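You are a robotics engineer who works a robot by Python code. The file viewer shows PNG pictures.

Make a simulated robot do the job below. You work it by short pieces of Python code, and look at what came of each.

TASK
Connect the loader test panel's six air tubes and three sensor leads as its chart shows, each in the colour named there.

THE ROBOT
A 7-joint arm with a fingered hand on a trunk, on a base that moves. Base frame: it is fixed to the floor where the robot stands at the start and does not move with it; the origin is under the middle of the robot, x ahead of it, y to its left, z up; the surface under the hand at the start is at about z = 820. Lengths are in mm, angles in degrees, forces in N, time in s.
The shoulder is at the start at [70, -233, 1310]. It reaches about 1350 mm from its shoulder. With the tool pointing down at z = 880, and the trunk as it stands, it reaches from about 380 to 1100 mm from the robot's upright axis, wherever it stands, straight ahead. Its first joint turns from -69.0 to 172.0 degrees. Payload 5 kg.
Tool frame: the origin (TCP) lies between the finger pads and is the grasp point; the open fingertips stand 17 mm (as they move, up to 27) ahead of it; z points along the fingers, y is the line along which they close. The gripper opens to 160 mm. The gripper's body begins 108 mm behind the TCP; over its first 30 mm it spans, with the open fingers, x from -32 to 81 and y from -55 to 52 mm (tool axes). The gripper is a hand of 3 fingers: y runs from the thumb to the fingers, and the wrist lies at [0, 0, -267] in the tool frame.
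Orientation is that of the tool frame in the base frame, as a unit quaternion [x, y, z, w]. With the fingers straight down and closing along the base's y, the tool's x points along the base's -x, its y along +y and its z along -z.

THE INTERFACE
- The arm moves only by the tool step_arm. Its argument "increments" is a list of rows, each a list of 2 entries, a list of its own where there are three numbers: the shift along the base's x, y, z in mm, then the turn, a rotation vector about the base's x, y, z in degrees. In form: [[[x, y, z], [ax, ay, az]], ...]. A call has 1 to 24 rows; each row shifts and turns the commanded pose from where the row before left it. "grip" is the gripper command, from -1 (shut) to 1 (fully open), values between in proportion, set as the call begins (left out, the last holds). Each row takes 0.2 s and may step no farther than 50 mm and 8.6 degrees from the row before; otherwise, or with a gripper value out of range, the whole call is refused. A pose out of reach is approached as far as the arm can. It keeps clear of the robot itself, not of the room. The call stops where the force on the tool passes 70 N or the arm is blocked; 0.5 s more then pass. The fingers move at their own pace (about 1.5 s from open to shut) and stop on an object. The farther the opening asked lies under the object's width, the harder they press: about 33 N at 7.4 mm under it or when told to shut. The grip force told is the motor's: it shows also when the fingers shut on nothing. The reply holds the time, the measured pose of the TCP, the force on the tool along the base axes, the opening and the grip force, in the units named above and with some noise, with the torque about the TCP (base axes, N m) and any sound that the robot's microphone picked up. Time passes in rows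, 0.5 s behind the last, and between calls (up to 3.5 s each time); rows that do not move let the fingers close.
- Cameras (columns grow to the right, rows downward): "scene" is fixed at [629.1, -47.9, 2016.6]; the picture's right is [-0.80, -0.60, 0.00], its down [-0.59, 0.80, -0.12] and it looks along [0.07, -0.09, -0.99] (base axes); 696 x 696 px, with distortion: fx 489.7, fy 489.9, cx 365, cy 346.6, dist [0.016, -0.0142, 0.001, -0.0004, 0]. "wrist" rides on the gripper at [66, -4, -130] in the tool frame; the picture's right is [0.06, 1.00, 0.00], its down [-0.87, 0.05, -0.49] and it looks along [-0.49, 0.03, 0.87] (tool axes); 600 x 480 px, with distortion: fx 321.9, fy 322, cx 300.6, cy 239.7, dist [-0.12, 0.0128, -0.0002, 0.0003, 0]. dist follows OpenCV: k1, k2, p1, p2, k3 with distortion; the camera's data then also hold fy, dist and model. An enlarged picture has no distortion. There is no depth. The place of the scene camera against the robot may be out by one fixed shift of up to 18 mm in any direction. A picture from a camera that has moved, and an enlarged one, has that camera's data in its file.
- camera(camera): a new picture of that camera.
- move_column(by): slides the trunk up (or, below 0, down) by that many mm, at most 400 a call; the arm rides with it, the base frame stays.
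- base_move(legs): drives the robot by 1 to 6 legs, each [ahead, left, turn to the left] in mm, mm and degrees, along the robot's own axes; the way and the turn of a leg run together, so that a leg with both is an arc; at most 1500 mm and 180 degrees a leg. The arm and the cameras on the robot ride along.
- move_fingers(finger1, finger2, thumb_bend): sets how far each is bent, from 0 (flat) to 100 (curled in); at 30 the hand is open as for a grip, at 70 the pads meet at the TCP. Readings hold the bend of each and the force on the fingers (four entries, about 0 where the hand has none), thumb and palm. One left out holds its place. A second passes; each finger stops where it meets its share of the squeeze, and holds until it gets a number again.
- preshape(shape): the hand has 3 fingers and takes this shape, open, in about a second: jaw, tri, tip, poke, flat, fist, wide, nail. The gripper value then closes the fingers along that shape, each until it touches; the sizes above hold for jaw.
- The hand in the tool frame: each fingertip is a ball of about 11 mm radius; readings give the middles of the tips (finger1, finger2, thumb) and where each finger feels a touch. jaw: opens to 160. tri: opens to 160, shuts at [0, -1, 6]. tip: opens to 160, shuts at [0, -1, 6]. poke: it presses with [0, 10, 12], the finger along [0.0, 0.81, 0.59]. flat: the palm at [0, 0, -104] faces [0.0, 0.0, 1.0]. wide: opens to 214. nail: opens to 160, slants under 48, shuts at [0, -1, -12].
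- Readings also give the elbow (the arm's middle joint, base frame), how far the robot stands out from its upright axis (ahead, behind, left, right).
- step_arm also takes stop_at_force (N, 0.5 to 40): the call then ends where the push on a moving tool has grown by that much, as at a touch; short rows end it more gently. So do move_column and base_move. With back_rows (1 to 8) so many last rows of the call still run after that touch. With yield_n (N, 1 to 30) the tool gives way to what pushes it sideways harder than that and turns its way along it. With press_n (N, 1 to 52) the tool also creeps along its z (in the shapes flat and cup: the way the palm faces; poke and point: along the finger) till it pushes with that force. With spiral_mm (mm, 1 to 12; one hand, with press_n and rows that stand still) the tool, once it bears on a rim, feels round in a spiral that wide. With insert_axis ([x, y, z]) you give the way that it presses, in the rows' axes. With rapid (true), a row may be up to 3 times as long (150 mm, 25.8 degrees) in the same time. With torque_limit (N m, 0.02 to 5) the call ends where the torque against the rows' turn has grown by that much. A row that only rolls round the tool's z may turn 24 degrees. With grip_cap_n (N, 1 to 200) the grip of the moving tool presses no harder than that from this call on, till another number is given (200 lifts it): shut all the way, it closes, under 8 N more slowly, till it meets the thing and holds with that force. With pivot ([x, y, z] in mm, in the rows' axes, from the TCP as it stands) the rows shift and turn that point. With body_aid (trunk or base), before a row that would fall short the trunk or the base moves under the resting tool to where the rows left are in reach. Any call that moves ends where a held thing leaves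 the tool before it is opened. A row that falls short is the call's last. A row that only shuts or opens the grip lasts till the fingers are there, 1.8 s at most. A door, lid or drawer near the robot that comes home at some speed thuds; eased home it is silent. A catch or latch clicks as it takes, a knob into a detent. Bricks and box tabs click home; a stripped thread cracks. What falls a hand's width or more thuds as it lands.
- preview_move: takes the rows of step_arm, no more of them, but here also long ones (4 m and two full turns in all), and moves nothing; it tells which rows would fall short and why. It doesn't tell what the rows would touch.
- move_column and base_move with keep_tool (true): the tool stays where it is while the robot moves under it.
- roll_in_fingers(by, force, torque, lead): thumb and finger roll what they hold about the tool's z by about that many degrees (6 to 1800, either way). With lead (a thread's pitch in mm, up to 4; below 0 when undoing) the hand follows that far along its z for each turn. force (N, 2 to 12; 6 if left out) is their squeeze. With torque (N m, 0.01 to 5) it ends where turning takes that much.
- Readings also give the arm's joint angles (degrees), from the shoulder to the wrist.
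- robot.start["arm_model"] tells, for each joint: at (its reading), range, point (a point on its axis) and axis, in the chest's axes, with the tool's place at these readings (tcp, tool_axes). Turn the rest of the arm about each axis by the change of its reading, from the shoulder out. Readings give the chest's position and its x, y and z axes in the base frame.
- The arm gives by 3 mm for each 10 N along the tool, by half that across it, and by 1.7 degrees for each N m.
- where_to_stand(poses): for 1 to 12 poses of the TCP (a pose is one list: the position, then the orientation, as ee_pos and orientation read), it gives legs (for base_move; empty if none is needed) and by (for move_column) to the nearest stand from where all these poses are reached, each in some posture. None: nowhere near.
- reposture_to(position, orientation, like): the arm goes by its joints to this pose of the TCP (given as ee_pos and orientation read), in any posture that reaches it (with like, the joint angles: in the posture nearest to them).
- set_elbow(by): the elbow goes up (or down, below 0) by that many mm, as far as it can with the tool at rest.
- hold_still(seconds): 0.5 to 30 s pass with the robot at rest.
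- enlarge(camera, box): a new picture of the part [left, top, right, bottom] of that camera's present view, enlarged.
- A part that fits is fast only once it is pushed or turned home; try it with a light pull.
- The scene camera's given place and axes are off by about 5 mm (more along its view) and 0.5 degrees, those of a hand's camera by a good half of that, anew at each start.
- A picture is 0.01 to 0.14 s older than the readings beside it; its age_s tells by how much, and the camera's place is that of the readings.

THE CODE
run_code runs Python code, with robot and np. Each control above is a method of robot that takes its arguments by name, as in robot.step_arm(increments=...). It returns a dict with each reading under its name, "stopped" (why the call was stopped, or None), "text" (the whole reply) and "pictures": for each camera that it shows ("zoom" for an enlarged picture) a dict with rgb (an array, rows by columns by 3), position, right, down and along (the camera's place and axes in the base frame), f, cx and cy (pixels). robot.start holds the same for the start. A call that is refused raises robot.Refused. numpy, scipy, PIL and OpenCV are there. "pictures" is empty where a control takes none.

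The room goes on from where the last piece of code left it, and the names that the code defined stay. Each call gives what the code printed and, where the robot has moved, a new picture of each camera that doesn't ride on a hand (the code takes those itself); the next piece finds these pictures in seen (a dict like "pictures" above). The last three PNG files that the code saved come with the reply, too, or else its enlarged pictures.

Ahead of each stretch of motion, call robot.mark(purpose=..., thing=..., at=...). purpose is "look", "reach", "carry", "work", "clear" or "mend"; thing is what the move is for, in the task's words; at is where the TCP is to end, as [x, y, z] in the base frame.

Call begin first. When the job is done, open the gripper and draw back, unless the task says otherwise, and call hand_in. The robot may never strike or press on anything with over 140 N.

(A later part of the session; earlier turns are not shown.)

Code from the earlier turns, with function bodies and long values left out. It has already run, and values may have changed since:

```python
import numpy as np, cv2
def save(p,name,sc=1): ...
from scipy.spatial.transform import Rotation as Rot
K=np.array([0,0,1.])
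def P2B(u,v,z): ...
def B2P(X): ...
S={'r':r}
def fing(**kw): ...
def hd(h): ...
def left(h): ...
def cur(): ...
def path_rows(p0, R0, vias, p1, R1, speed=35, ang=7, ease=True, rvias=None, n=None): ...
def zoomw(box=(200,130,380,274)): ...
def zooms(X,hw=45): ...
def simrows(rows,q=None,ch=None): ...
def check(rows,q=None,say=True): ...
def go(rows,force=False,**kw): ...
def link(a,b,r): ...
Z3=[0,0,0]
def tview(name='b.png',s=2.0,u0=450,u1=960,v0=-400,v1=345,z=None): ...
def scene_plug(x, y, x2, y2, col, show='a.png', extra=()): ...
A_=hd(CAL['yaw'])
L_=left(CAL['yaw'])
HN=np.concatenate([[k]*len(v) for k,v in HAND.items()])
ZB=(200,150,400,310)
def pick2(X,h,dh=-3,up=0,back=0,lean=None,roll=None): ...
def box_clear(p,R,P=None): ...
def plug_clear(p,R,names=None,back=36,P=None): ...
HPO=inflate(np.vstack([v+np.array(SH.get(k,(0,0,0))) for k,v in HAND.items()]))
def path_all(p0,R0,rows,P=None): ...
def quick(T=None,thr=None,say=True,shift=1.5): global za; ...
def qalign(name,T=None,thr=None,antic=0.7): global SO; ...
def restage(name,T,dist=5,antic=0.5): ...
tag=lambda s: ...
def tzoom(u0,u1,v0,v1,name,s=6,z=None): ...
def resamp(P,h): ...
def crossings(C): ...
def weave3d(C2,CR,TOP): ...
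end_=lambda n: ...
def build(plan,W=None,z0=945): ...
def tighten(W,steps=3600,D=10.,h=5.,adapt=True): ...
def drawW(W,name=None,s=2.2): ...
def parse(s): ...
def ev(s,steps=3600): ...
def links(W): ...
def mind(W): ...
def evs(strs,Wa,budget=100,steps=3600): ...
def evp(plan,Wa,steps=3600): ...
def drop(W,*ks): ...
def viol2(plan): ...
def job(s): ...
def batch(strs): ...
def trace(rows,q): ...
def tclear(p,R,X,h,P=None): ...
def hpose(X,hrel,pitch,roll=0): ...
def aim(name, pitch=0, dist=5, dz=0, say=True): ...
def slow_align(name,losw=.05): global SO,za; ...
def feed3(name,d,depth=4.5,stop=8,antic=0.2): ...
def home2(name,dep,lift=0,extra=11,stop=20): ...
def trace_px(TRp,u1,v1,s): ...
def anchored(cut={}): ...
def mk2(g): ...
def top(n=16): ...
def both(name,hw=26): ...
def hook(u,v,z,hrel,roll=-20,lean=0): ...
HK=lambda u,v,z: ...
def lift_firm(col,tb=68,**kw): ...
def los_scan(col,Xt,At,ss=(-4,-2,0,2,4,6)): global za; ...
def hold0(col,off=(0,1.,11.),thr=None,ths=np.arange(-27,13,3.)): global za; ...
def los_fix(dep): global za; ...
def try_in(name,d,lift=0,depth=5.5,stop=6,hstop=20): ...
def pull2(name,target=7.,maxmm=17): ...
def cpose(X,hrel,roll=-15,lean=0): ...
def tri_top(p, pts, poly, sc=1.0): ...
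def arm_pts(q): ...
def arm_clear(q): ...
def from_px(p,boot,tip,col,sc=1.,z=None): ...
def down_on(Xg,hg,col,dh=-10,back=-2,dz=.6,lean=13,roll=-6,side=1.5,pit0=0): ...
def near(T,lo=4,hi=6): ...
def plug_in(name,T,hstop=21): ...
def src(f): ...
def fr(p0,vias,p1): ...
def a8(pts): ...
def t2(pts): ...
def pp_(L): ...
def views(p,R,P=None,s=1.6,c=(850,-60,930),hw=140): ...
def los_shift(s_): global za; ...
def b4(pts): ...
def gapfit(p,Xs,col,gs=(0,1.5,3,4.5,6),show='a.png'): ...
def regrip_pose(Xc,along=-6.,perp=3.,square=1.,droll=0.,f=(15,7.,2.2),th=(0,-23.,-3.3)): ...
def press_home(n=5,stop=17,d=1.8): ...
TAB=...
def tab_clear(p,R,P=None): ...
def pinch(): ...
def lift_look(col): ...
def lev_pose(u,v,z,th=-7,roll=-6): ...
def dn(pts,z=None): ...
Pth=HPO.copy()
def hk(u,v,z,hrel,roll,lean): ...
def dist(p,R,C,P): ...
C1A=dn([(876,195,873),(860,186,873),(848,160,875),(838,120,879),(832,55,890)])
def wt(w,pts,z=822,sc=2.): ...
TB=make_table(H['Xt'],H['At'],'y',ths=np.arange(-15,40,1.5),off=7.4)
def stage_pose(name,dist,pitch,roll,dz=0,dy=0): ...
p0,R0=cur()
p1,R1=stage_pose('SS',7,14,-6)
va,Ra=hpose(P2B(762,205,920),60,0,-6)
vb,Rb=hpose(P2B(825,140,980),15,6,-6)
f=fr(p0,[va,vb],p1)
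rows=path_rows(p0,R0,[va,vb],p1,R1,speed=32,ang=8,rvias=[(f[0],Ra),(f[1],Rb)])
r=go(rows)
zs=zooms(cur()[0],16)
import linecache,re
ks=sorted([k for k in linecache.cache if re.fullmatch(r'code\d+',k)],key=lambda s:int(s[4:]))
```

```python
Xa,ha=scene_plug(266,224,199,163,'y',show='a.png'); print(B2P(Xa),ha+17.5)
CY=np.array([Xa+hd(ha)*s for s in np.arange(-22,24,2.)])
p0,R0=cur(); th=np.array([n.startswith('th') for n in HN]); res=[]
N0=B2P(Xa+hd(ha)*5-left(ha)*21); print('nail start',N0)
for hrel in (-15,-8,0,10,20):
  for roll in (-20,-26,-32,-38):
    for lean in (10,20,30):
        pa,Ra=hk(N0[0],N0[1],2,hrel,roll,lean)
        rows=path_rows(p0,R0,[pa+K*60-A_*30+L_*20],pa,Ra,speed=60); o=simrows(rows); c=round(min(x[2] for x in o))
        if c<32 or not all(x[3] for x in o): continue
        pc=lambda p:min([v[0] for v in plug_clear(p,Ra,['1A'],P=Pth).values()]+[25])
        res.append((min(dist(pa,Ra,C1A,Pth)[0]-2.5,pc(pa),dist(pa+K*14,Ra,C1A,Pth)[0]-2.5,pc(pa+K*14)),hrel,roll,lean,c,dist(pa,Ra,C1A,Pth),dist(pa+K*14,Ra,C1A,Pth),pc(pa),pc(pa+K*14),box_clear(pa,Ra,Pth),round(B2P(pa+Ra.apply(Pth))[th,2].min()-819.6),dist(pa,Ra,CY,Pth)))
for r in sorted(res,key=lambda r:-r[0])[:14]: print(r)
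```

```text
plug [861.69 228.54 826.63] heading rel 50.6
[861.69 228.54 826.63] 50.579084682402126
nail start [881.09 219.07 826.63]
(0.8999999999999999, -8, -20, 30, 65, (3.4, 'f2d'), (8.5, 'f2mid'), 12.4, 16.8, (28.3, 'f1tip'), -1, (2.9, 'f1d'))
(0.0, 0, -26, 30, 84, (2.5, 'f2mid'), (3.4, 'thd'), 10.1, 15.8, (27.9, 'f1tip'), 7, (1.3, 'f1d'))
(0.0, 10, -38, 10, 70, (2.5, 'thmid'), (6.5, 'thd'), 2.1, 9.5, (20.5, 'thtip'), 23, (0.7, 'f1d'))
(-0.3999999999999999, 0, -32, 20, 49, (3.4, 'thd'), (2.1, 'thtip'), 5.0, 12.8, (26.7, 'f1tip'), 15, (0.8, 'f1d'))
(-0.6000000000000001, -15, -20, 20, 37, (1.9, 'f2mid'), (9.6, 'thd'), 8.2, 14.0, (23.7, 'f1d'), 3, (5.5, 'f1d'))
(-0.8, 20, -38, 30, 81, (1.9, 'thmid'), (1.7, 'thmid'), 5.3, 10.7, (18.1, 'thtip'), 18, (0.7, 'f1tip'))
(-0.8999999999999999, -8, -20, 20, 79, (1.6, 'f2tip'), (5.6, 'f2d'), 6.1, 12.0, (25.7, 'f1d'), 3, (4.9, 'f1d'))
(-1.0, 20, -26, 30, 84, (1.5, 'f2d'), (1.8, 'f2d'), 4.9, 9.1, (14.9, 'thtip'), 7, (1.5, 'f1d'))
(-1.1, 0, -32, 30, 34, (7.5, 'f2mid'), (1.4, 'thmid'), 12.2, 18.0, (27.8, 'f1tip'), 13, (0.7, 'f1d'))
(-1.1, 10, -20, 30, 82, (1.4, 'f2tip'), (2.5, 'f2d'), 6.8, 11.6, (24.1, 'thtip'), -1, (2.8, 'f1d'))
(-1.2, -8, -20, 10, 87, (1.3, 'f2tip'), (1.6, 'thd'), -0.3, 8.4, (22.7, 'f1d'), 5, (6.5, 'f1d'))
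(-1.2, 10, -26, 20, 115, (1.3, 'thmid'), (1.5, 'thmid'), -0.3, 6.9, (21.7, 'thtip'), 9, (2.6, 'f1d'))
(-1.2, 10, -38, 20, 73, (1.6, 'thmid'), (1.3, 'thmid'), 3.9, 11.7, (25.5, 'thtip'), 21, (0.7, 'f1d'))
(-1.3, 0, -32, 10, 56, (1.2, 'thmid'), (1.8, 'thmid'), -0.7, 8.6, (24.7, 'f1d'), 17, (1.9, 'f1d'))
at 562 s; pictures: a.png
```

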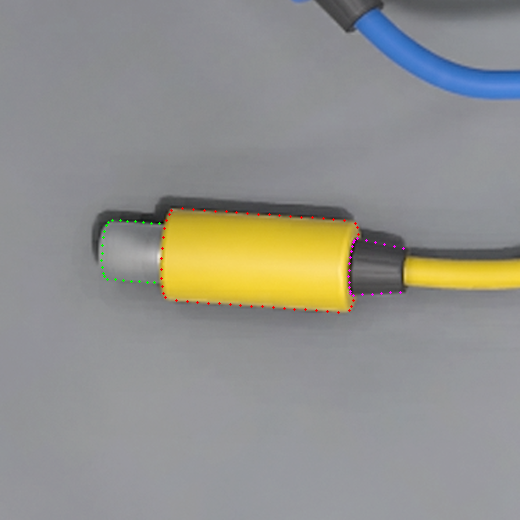

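```python
f2=np.array([n.startswith('f2') for n in HN]); Pe=Pth.copy()
ch=[(-15.2,30,-110),(-15.2,66,-68),(-15.2,80,-24),(-15.2,80,8)]; E=np.vstack([link(ch[i],ch[i+1],13) for i in range(3)])
Pe[f2]=E[np.linspace(0,len(E)-1,f2.sum()).astype(int)]
pa,Ra=hk(882,219,2,-12,-21,18); ph,Rh=hk(835,238,34,-8,-21,18)
rows1=path_rows(p0,R0,[p0-A_*30+L_*45-K*35],ph,Rh,speed=40); path_all(p0,R0,rows1); ok,q1=check(rows1)
rows2=path_rows(ph,Rh,[hk(853,231,17,-11,-21,18)[0],hk(876,221,15,-12,-21,18)[0]],pa,Ra,speed=14); path_all(ph,Rh,rows2,Pe); check(rows2,q1)
p=ph.copy(); R=Rh
for d,rv in rows2:
    p=p+d; R=Rot.from_rotvec(np.radians(rv))*R; Q=B2P(p+R.apply(Pe)); print(dist(p,R,CY,Pe),dist(p,R,C1A,Pe),'f2',Q[f2].max(0).round(),Q[f2,2].min().round(),'th low',Q[th,2].min().round())
```

```text
0 [ 839.  138. 1011.] box (61.3, 'f1tip') wall 168 tab 165 {} {}
1 [823. 164. 989.] box (79.3, 'f1tip') wall 139 tab 146 {} {}
2 [818. 184. 958.] box (83.3, 'f1tip') wall 115 tab 117 {} {}
3 [819. 200. 924.] box (80.0, 'f1tip') wall 92 tab 83 {} {}
4 [827. 211. 889.] box (72.3, 'f1tip') wall 73 tab 47 {} {}
5 [831. 214. 875.] box (67.7, 'f1tip') wall 67 tab 33 {} {}
sim: rows 6 margin 26 clear 44 ok True end [ 24.  89. -72. 102. -56. -61. 123.] elbow [ 653.  -20. 1451.]
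0 [835. 212. 868.] box (50.7, 'f2p') wall 68 tab 27 {} {'B2': (23, 'thtip')}
1 [844. 209. 860.] box (42.0, 'f2p') wall 69 tab 18 {} {'B2': (20, 'thtip')}
2 [856. 204. 857.] box (31.6, 'f2p') wall 73 tab 16 {} {'B2': (16, 'thtip')}
3 [868. 198. 857.] box (23.8, 'f2p') wall 76 tab 15 {'1A': (24.7, 'f1tip')} {'B2': (10, 'thd')}
4 [876. 196. 848.] box (19.8, 'f2p') wall 77 tab 6 {} {'B2': (13, 'thd')}
5 [877. 195. 843.] box (19.3, 'f2p') wall 77 tab 1 {} {'B2': (17, 'thm')}
sim: rows 6 margin 28 clear 44 ok True end [ 23.  87. -73.  94. -51. -58. 120.] elbow [ 652.  -14. 1434.]
(27.5, 'f1tip') (22.8, 'thtip') f2 [889. 296. 967.] 879.0 th low 850.0
(15.2, 'f1tip') (20.3, 'thtip') f2 [898. 293. 958.] 870.0 th low 841.0
(9.3, 'f1tip') (15.8, 'thtip') f2 [911. 287. 955.] 868.0 th low 839.0
(12.2, 'f1tip') (9.8, 'thd') f2 [924. 282. 955.] 867.0 th low 838.0
(9.9, 'f1d') (13.4, 'thd') f2 [932. 279. 946.] 859.0 th low 829.0
(5.8, 'f1d') (17.3, 'thm') f2 [934. 278. 941.] 854.0 th low 824.0
at 562 s; pictures: none, as the robot has not moved
```

```python
robot.mark(purpose='mend',thing='fallen yellow plug beside the 1A plug',at=pa.round().tolist())
go(rows1); r=fing(finger1=65,finger2=35,thumb_bend=50)
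w=robot.camera(camera='wrist')['pictures']['wrist']; save(w,'a.png',2)
t,R=cur(); print(B2P(t+R.apply(np.array(r['fingertips']))).round())
```

```text
sim: rows 6 margin 26 clear 44 ok True end [ 24.  89. -72. 102. -56. -61. 123.] elbow [ 653.  -20. 1451.]
t 564.5 P [833.38 213.8  876.4 ] F(uvz) [-0.73 -0.02 -0.2 ] M [-0.01, 0.0, 0.0] open 4.3 gf 0.0 J [22.2, 88.9, -70.8, 102.1, -56.1, -61.2, 122.9] stop: None
t 565.8 bend [65.0, 73.0, 43.0] tips [[14.8, 20.4, 6.6], [-14.8, 13.3, -9.6], [-0.1, -41.3, -0.5]] ff [0.1, 0.0, 0.0, 0.0, 0.0, 0.1] gf 0.0 F(uvz) [0.49 0.78 0.3 ] stop None
[[836. 237. 865.]
 [837. 222. 896.]
 [818. 175. 868.]]
at 566 s; pictures: scene, a.png
```

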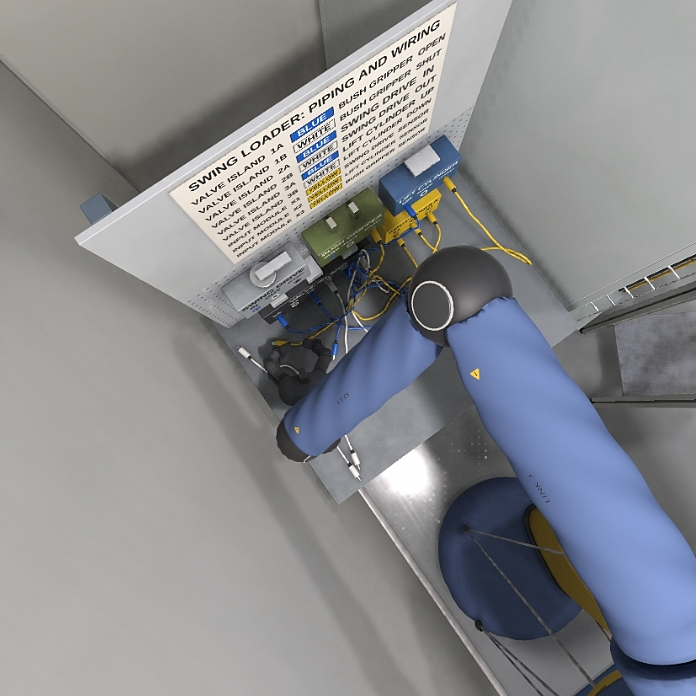

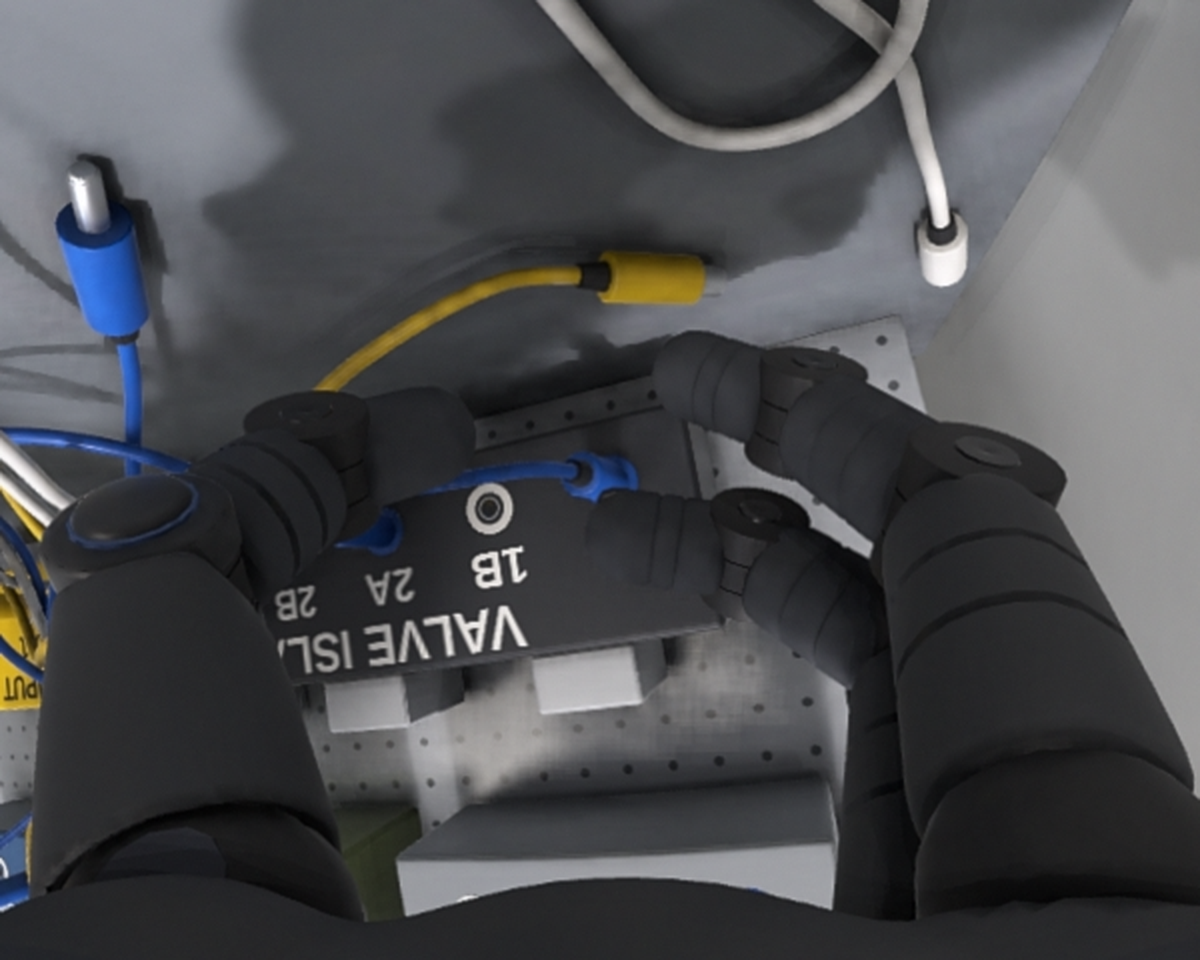

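```python
r=robot.camera(camera='wrist'); print(r.keys(), r.get('bend'), r.get('fingertips')); save(r['pictures']['wrist'],'a.png',1.5)
```

```text
dict_keys(['stopped', 'text', 'taken', 'pictures']) None None
at 566 s; pictures: a.png
```

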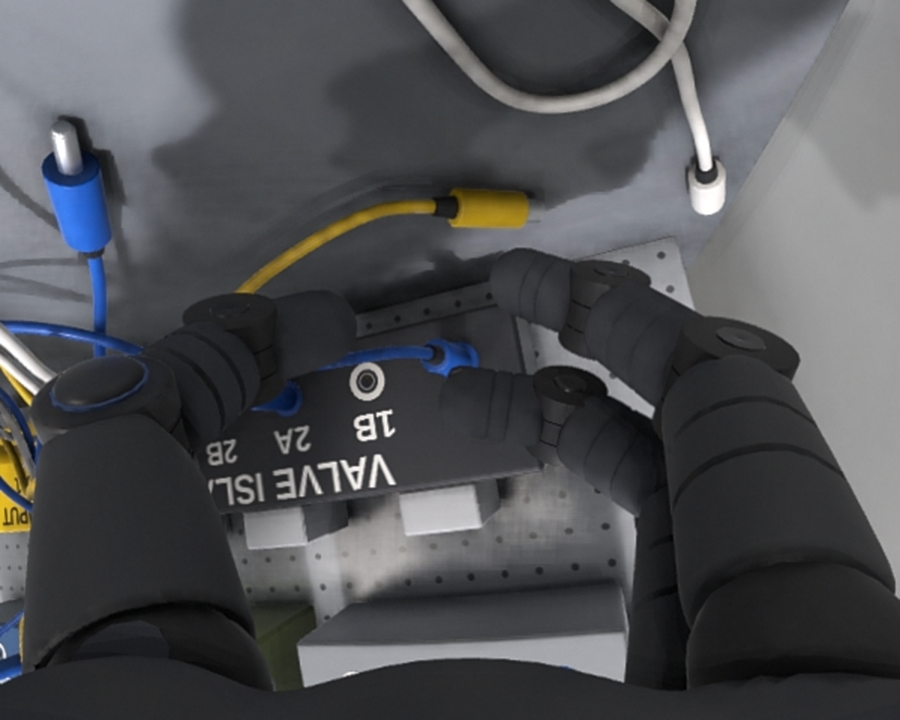

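```python
t,R=cur(); rows2=path_rows(t,R,[hk(853,231,17,-11,-21,18)[0],hk(876,221,15,-12,-21,18)[0]],pa,Ra,speed=12)
r=go(rows2[:2]); print(r['bend'],r['fingertips'])
if r['fingertips'][1][1]>38:
    r=go(rows2[2:]); print(r['bend'],r['fingertips'],r['finger forces'],r.get('touch'))
w=robot.camera(camera='wrist')['pictures']['wrist']; save(w,'a.png',2)
```

```text
sim: rows 2 margin 28 clear 45 ok True end [ 22.  88. -71. 100. -54. -61. 122.] elbow [ 652.  -18. 1443.]
t 566.8 P [841.18 209.34 863.3 ] F(uvz) [ 0.21 -0.67  0.8 ] M [0.0, 0.01, 0.0] open 58.7 gf 0.0 J [21.6, 87.9, -71.1, 99.9, -54.1, -60.5, 121.6] stop: None
[65.0, 46.0, 50.0] [[14.8, 20.4, 6.6], [-14.3, 60.2, 4.3], [-0.3, -52.3, 5.0]]
sim: rows 5 margin 30 clear 48 ok True end [ 21.  87. -72.  94. -51. -58. 119.] elbow [ 651.  -15. 1433.]
t 568.3 P [876.7  195.79 850.4 ] F(uvz) [ 0.76 -1.75 21.  ] M [0.3, -0.14, -0.11] open 59.1 gf 9.2 J [20.7, 87.2, -71.2, 94.4, -50.3, -57.7, 119.7] stop: None
[65.0, 35.0, 50.0] [[15.0, 21.2, 6.5], [-14.6, 81.1, 5.9], [-0.3, -52.3, 5.0]] [18.7, 0.0, 0.1, 0.1, 0.0, 0.0] [[21.8, 19.2, 8.0], None, None]
at 568 s; pictures: scene, a.png
```

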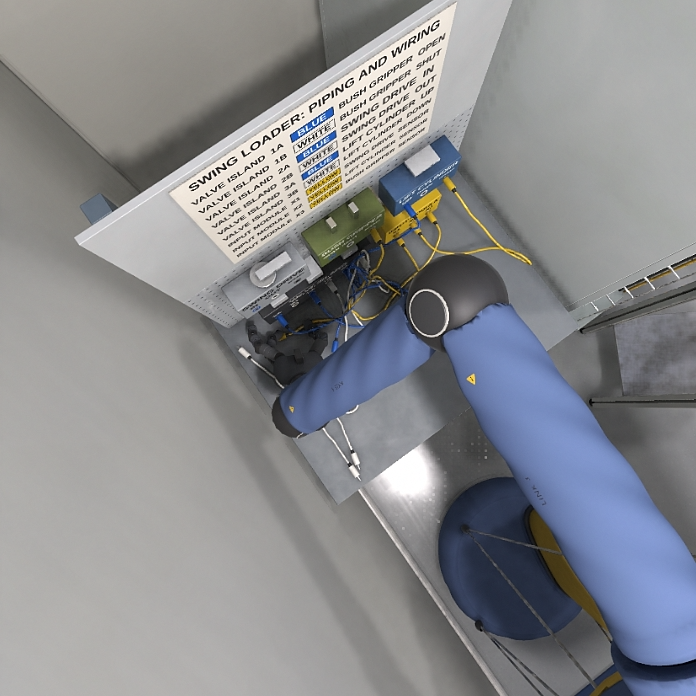

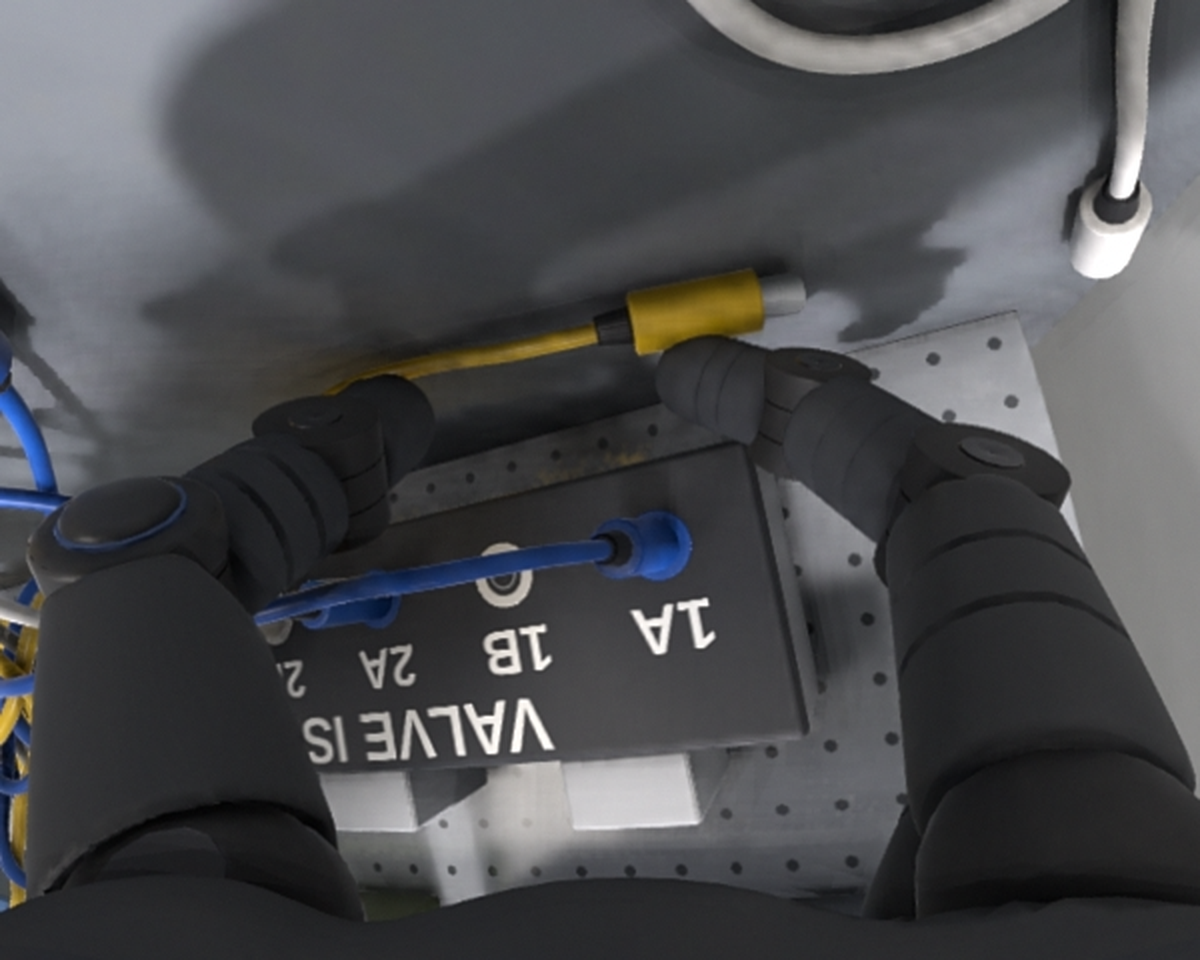

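```python
Xa,ha=from_px(w,(595,330),(805,293),'y',sc=2.); print(B2P(Xa).round(1),ha+17.5)
t,R=cur(); print('tips',B2P(t+R.apply(np.array(S['r']['fingertips']))).round(1))
pa2,Ra2=hk(*B2P(Xa+hd(ha)*1-left(ha)*22)[:2],2.5,-12,-21,18); print(B2P(pa),B2P(pa2),box_clear(pa2,Ra2,Pe),plug_clear(pa2,Ra2,P=Pe))
dd=pa2-pa; dd[2]=0
rows=[[(K*8).tolist(),Z3],[(dd*.8).tolist(),Z3],[(dd*.2-K*4).tolist(),Z3],[(-K*3.5).tolist(),Z3]]
r=go(rows,stop_at_force=5); print(r['finger forces'],r.get('touch'))
w=robot.camera(camera='wrist')['pictures']['wrist']; save(w,'a.png',2)
```

```text
[872.5 223.5 826.6] 71.7647924805601
tips [[883.7 220.3 838. ]
 [921.4 262.2 873.9]
 [862.1 148.5 834.4]]
[876.74 195.25 842.98] [888.46 193.82 843.48] (11.1, 'f1d') {}
sim: rows 4 margin 33 clear 54 ok True end [ 21.  87. -71.  93. -49. -57. 118.] elbow [ 650.  -17. 1441.]
t 571.0 P [885.99 193.27 849.9 ] F(uvz) [-1.12 -1.09  2.  ] M [-0.11, 0.03, -0.07] open 56.4 gf 0.3 J [20.6, 87.5, -71.0, 93.7, -50.0, -56.7, 118.3] stop: stopped in row 4: the force on the tool changed by as much as was asked; the commanded pose now lies on the row's line, as far along as the tool got
[0.3, 0.0, 0.0, 0.0, 0.0, 0.0] None
at 571 s; pictures: scene, a.png
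```

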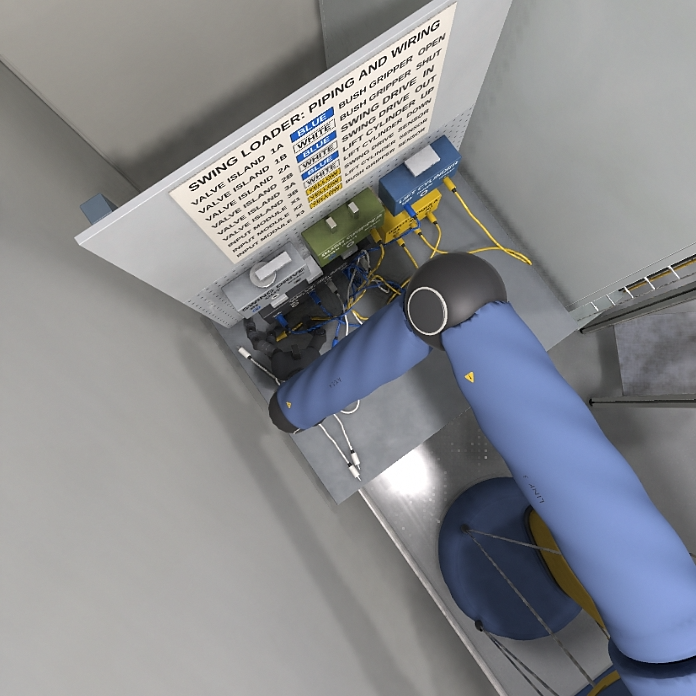

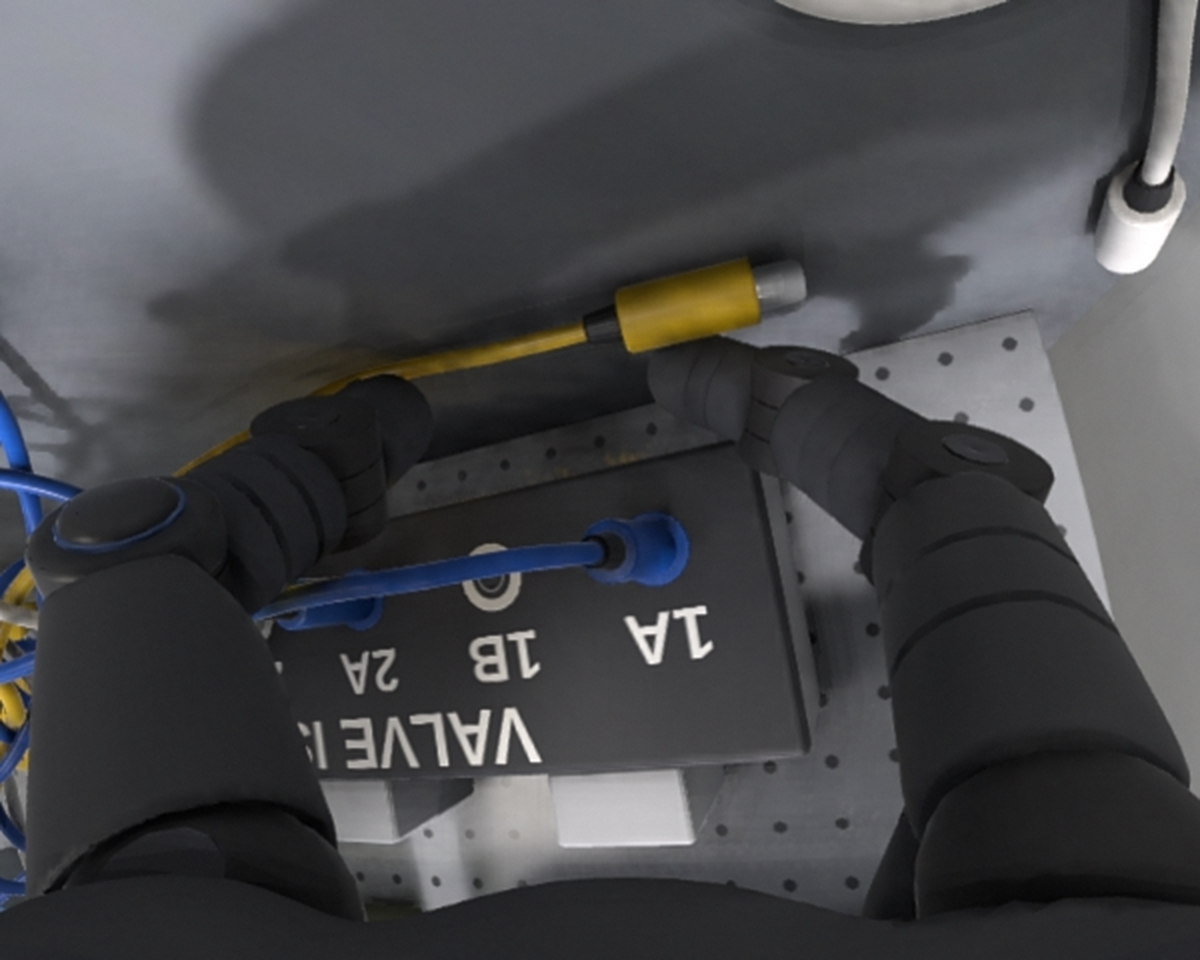

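```python
Xa,ha=from_px(w,(585,330),(805,282),'y',sc=2.); print(B2P(Xa).round(1),ha+17.5)
t,R=cur(); pv,Rv=hk(870,219,5,-10,-23,15); pm,Rm=hk(828,217,2.5,-6,-26,10)
f=fr(t,[pv],pm); rows=path_rows(t,R,[pv],pm,Rm,speed=14,rvias=[(f[0],Rv)])
robot.mark(purpose='mend',thing='fallen yellow plug beside the 1A plug',at=pm.round().tolist())
r=go(rows); print(r['finger forces'],r.get('touch'))
w=robot.camera(camera='wrist')['pictures']['wrist']; save(w,'a.png',2)
```

```text
[874.3 220.9 826.6] 80.08177231008113
sim: rows 6 margin 31 clear 54 ok True end [ 21.  89. -71. 100. -53. -52. 115.] elbow [ 654.  -24. 1457.]
t 573.2 P [827.5  194.54 848.1 ] F(uvz) [ 0.31 -0.64  0.1 ] M [0.03, 0.02, 0.04] open 55.6 gf 0.1 J [20.4, 89.4, -70.3, 99.9, -52.7, -51.8, 115.3] stop: None
[0.1, 0.1, 0.0, 0.0, 0.1, 0.0] None
at 573 s; pictures: scene, a.png
```

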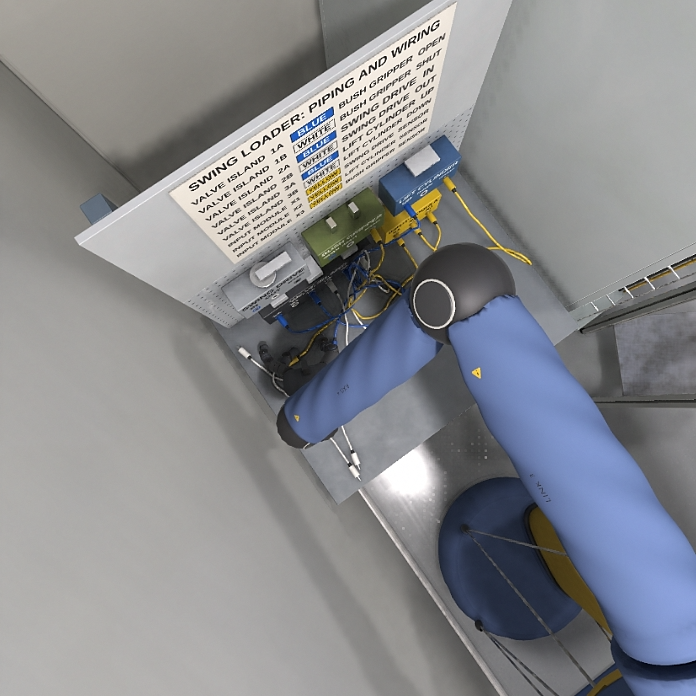

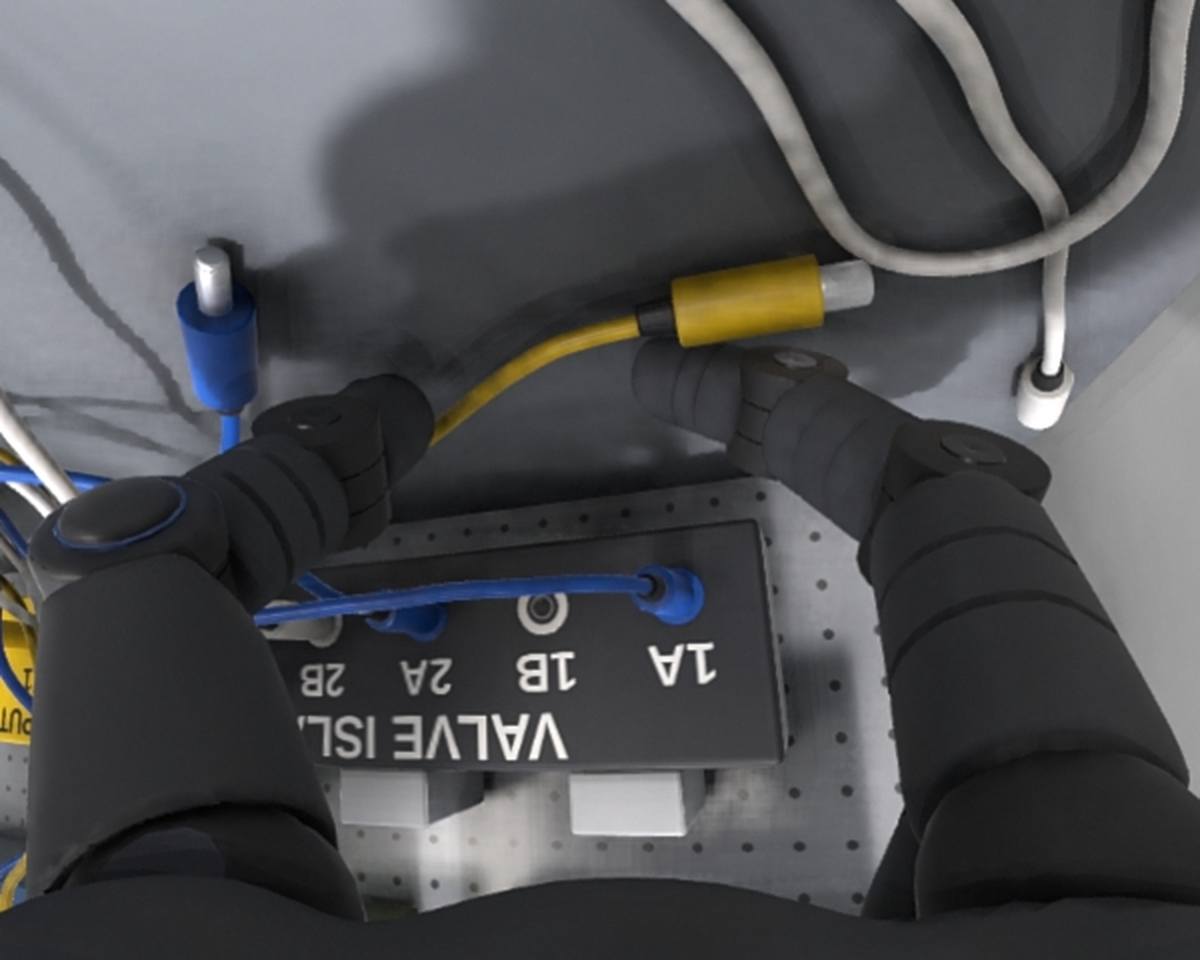

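```python
Xa,ha=from_px(w,(640,320),(873,282),'y',sc=2.); print(B2P(Xa).round(1),ha+17.5, wt(w,[(212,248)],826.6).round())
t,R=cur(); print('tips',B2P(t+R.apply(np.array(S['r']['fingertips']))).round(1))
r=fing(finger1=65,finger2=100,thumb_bend=55)
pv,Rv=hk(818,221,2.5,-6,-26,10); pm,Rm=hk(797,215,2.5,-5,-27,9)
rows=path_rows(t,R,[pv],pm,Rm,speed=10)
r=go(rows); print(r['bend'],r['fingertips'],r['finger forces'],r.get('touch'))
w=robot.camera(camera='wrist')['pictures']['wrist']; save(w,'a.png',2)
```

```text
[812.  232.6 826.6] 87.8501989975628 [[759. 151.]]
tips [[829.1 215.1 833.9]
 [869.6 266.5 859.6]
 [815.5 145.6 837.9]]
t 574.9 bend [65.0, 71.0, 55.0] tips [[14.9, 20.8, 6.8], [-14.8, 11.0, 2.5], [-0.2, -42.9, 4.9]] ff [0.1, 0.0, 0.1, 0.0, 0.1, 0.1] gf 0.4 F(uvz) [-0.3  -1.04 -0.2 ] stop None
sim: rows 5 margin 28 clear 51 ok True end [ 20.  89. -70. 103. -56. -53. 118.] elbow [ 654.  -23. 1456.]
t 576.4 P [794.93 193.08 846.5 ] F(uvz) [-0.12  0.7   0.4 ] M [0.01, 0.01, 0.01] open 43.8 gf 0.0 J [20.0, 89.4, -70.2, 103.5, -55.4, -52.8, 118.0] stop: None
[66.0, 96.0, 42.0] [[15.8, 19.4, 5.9], [-15.2, -27.5, -43.6], [0.2, -36.7, 0.8]] [0.3, 0.0, 0.0, 0.1, 0.0, 0.0] None
at 576 s; pictures: scene, a.png
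```

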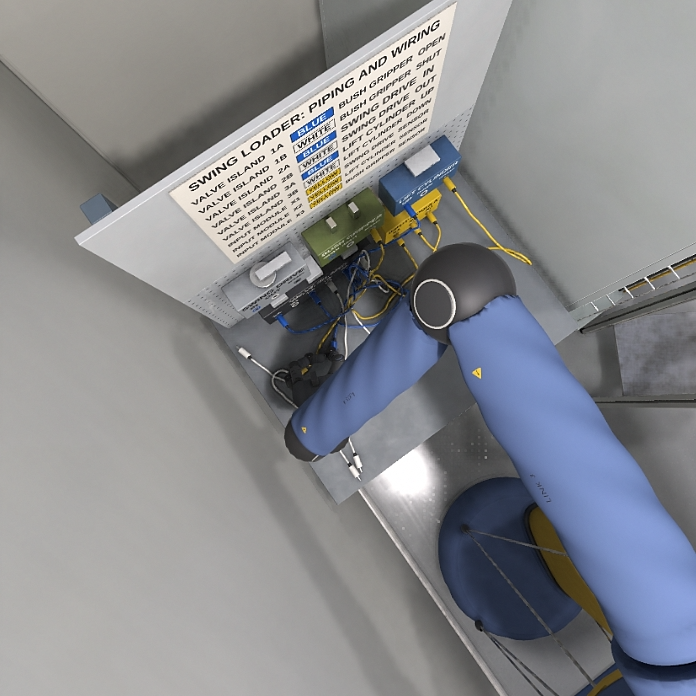

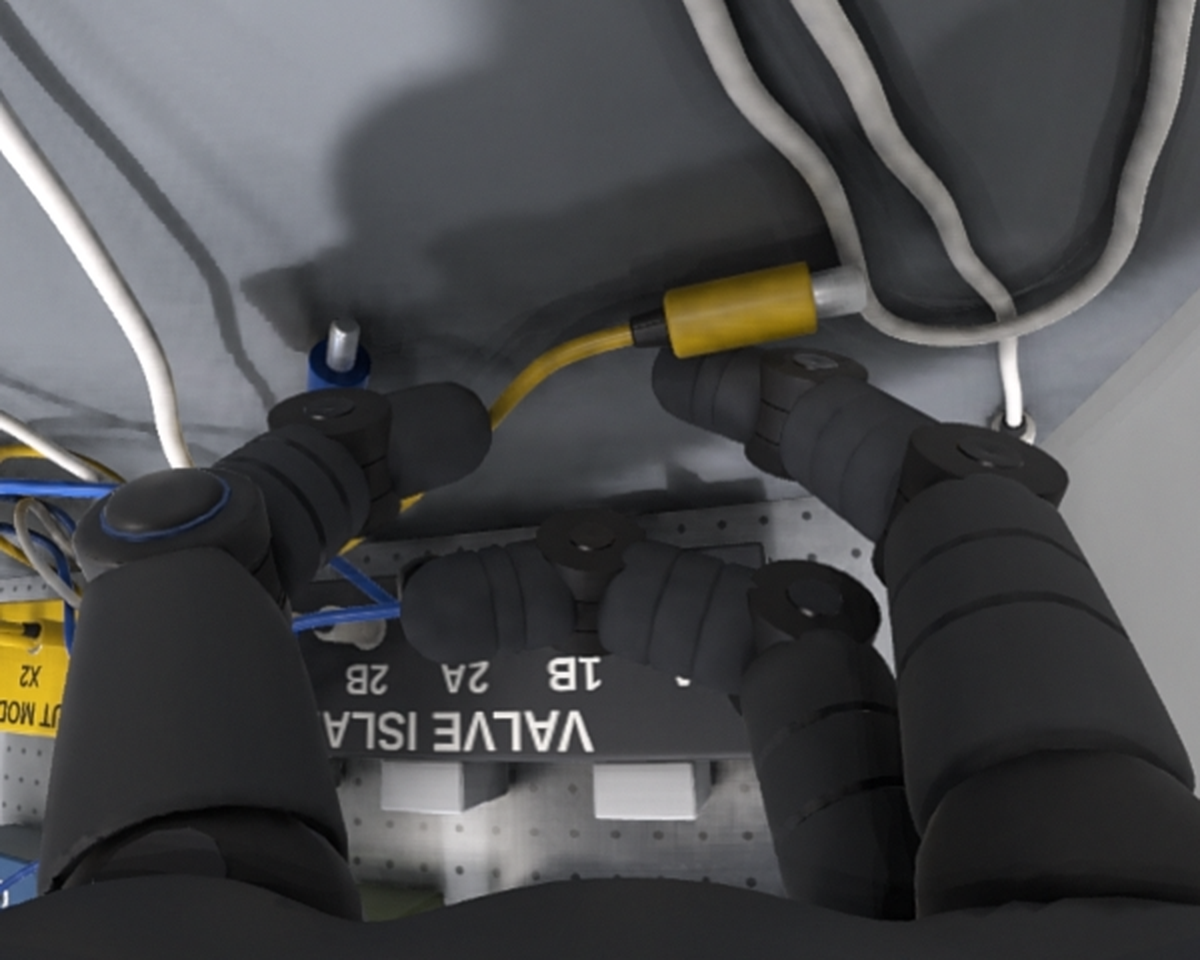

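```python
Xa,ha=from_px(w,(633,333),(865,287),'y',sc=2.); print(B2P(Xa).round(1),ha+17.5)
W2p=wt(w,[(705,0),(740,80),(810,160),(840,230),(870,300),(950,335)]); print(W2p.round()); TAB['W2']=dn([tuple(x) for x in W2p],822)
print(wt(w,[(560,355),(495,420)],826).round(), wt(w,[(343,320)],826.6).round())
for du,dv,h in((0,0,0),(-10,-3,3),(-20,-7,6),(-30,-12,9)):
    for dh in (-9,-14):
        p,R=pick2(Xa+A_*du+L_*dv,ha+h,dh,0,-2,8,-5); print(du,dh,dist(p,R,C1A,HPO),dist(p+K*17,R,C1A,HPO),tab_clear(p,R)['W2'])
```

```text
[780.4 227.7 826.6] 93.72693358325249
[[715. 229.]
 [728. 232.]
 [746. 242.]
 [765. 248.]
 [792. 256.]
 [815. 278.]]
[[787. 187.]
 [817. 157.]] [[756. 151.]]
0 -9 (2.5, 'thm') (1.4, 'thmid') (np.float64(11.2), 'f1tip', [758.0, 245.0])
0 -14 (0.8, 'thp') (1.6, 'thp') (np.float64(10.0), 'f1tip', [758.0, 245.0])
-10 -9 (1.9, 'thm') (1.5, 'thm') (np.float64(11.8), 'f1tip', [742.0, 240.0])
-10 -14 (1.7, 'thp') (1.7, 'thm') (np.float64(10.7), 'f1tip', [746.0, 242.0])
-20 -9 (3.3, 'thp') (6.0, 'thm') (np.float64(11.6), 'f1tip', [735.0, 236.0])
-20 -14 (7.4, 'thp') (6.9, 'thm') (np.float64(10.5), 'f1tip', [735.0, 236.0])
-30 -9 (9.5, 'thp') (12.1, 'thm') (np.float64(13.0), 'f1tip', [724.0, 231.0])
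-30 -14 (13.4, 'thp') (12.8, 'thm') (np.float64(11.7), 'f1tip', [724.0, 231.0])
at 576 s; pictures: none, as the robot has not moved
```

```python
t,R=cur(); pb,Rb=hk(771,209,2.5,-4,-27,8)
r=go(path_rows(t,R,[],pb,Rb,speed=12)); print(r['bend'],r['fingertips'],r['finger forces'],r.get('touch'))
w=robot.camera(camera='wrist')['pictures']['wrist']; save(w,'a.png',2)
```

```text
sim: rows 4 margin 28 clear 56 ok True end [ 20.  90. -71. 106. -56. -54. 120.] elbow [ 654.  -25. 1459.]
t 578.1 P [770.41 186.39 846.9 ] F(uvz) [-0.16 -0.16  0.4 ] M [-0.03, -0.06, -0.01] open 40.1 gf 0.2 J [19.4, 89.7, -70.4, 106.4, -56.5, -53.9, 119.9] stop: None
[65.0, 100.0, 56.0] [[15.7, 21.1, 7.2], [-15.9, -25.9, -52.9], [0.2, -30.8, -1.8]] [0.1, 0.0, 0.0, 0.0, 0.0, 0.1] None
at 578 s; pictures: scene, a.png
```

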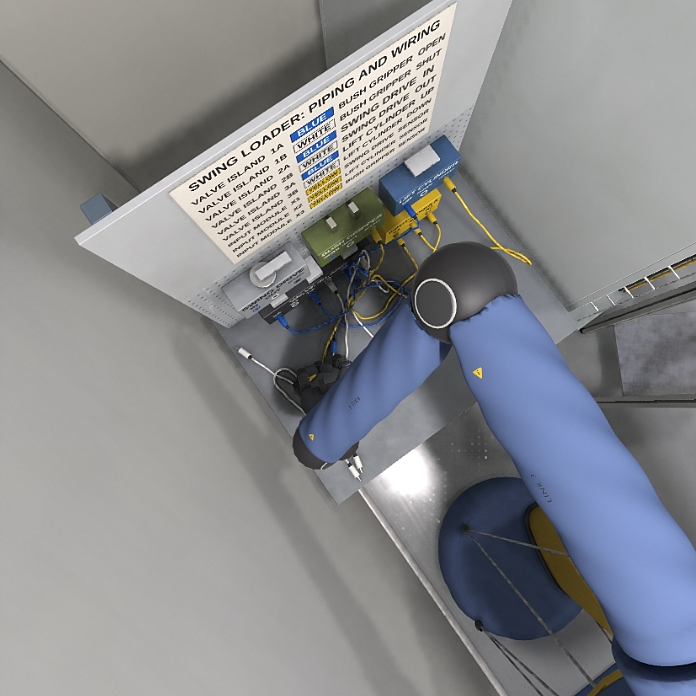

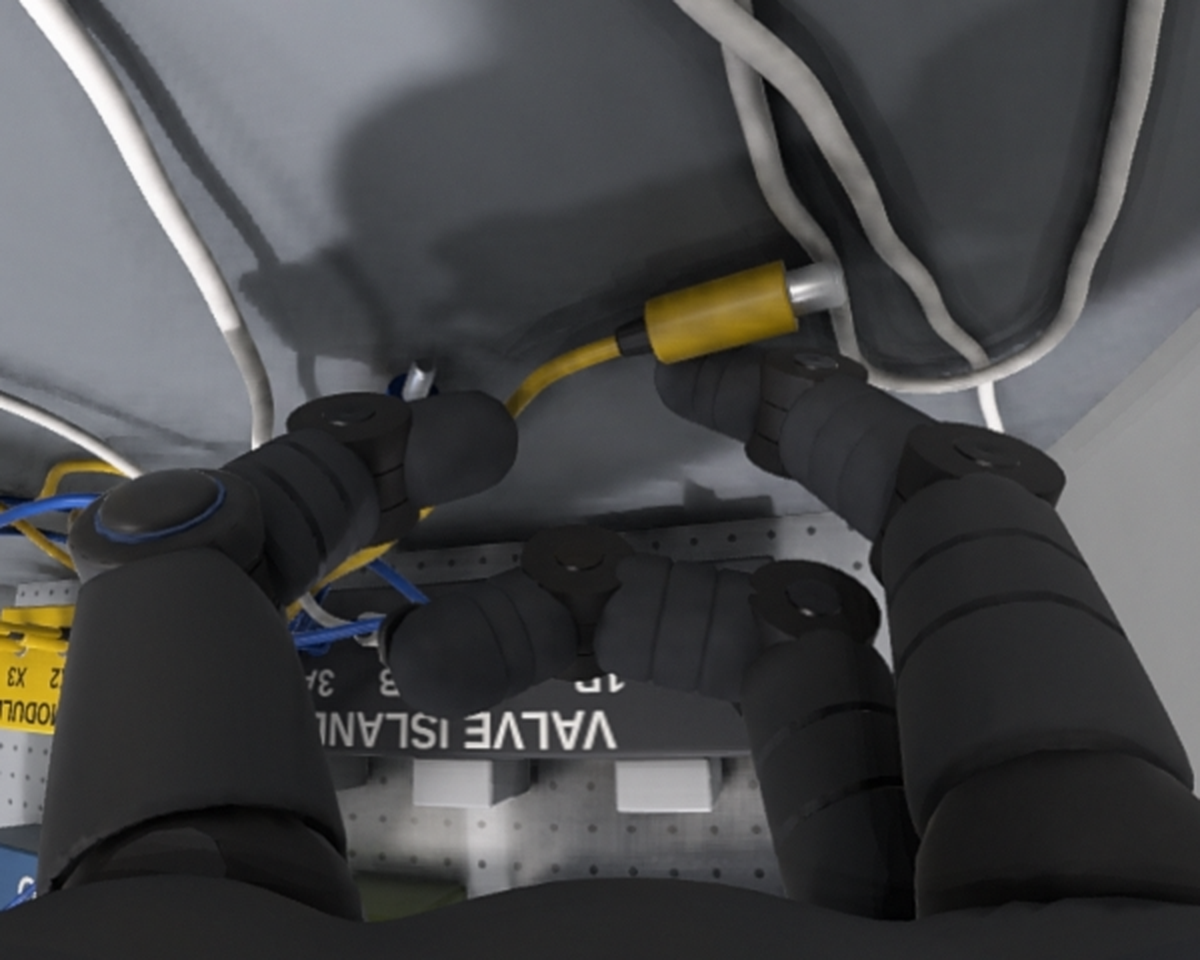

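```python
Xa,ha=from_px(w,(620,345),(843,283),'y',sc=2.); print(B2P(Xa).round(1),ha+17.5)
W2p=wt(w,[(740,60),(760,170),(800,235),(835,280),(850,350),(930,383)]); print(W2p.round()); TAB['W2']=dn([tuple(x) for x in W2p],822)
p0,R0=cur(); p1,R1=pick2(Xa,ha,-12,27,-1,8,-5)
rows=[[(K*10+A_*2).tolist(),Z3]]+path_rows(p0+K*10+A_*2,R0,[(p0+p1)/2+K*30-A_*6],p1,R1,speed=30,ang=8)
path_all(p0,R0,rows)
robot.mark(purpose='reach',thing='yellow lead plug for SWING SENSOR',at=(p1-K*27).round().tolist())
r=go(rows); fing(thumb_bend=61)
w=robot.camera(camera='wrist')['pictures']['wrist']; save(w,'c.png',2)
tview('b.png')
Xg,hg,pg_=fitg(Xa,ha,'y',scene=False,loww=.02)
```

```text
[755.8 216.8 826.6] 102.78209914570714
[[700. 225.]
 [721. 227.]
 [739. 233.]
 [756. 241.]
 [788. 247.]
 [815. 272.]]
0 [772. 187. 856.] box (99, None) wall 91 tab 15 {} {}
1 [771. 188. 861.] box (99, None) wall 101 tab 20 {} {}
2 [768. 189. 868.] box (99, None) wall 114 tab 27 {} {}
3 [766. 191. 873.] box (99, None) wall 120 tab 33 {} {}
4 [764. 193. 878.] box (99, None) wall 126 tab 38 {} {}
5 [763. 195. 881.] box (99, None) wall 130 tab 42 {} {}
6 [761. 197. 884.] box (99, None) wall 134 tab 45 {} {}
7 [760. 200. 885.] box (99, None) wall 136 tab 46 {} {}
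8 [760. 202. 885.] box (99, None) wall 137 tab 47 {} {}
9 [759. 204. 885.] box (99, None) wall 139 tab 46 {} {}
10 [759. 207. 882.] box (94.1, 'thm') wall 141 tab 44 {} {}
11 [759. 210. 879.] box (84.6, 'thm') wall 142 tab 41 {} {}
12 [760. 213. 874.] box (75.9, 'thm') wall 143 tab 36 {} {'B2': (21, 'thm')}
13 [761. 216. 868.] box (61.4, 'palm') wall 140 tab 28 {} {'B2': (12, 'thm')}
14 [761. 217. 865.] box (56.7, 'palm') wall 138 tab 25 {} {'B2': (9, 'thm')}
sim: rows 15 margin 27 clear 41 ok True end [  2.  98. -86.  84.  38.  30.  27.] elbow [ 651.  -49. 1528.]
t 582.3 P [762.53 217.36 864.7 ] F(uvz) [-0.04 -0.54 -0.8 ] M [-0.01, -0.02, -0.03] open 40.1 gf 0.1 J [1.6, 97.9, -85.0, 84.5, 36.9, 29.3, 26.1] stop: None
t 583.1 bend [65.0, 100.0, 63.0] tips [[15.7, 21.1, 7.2], [-15.9, -25.9, -52.9], [0.6, -19.6, -1.6]] ff [0.0, 0.1, 0.1, 0.0, 0.0, 0.0] gf 0.1 F(uvz) [ 0.63 -0.33 -0.6 ] stop None
plug [751.8 219.4 827. ] heading rel 103.7 pitch -0.4 cost -0.57
at 583 s; pictures: scene, c.png, b.png, a.png
```

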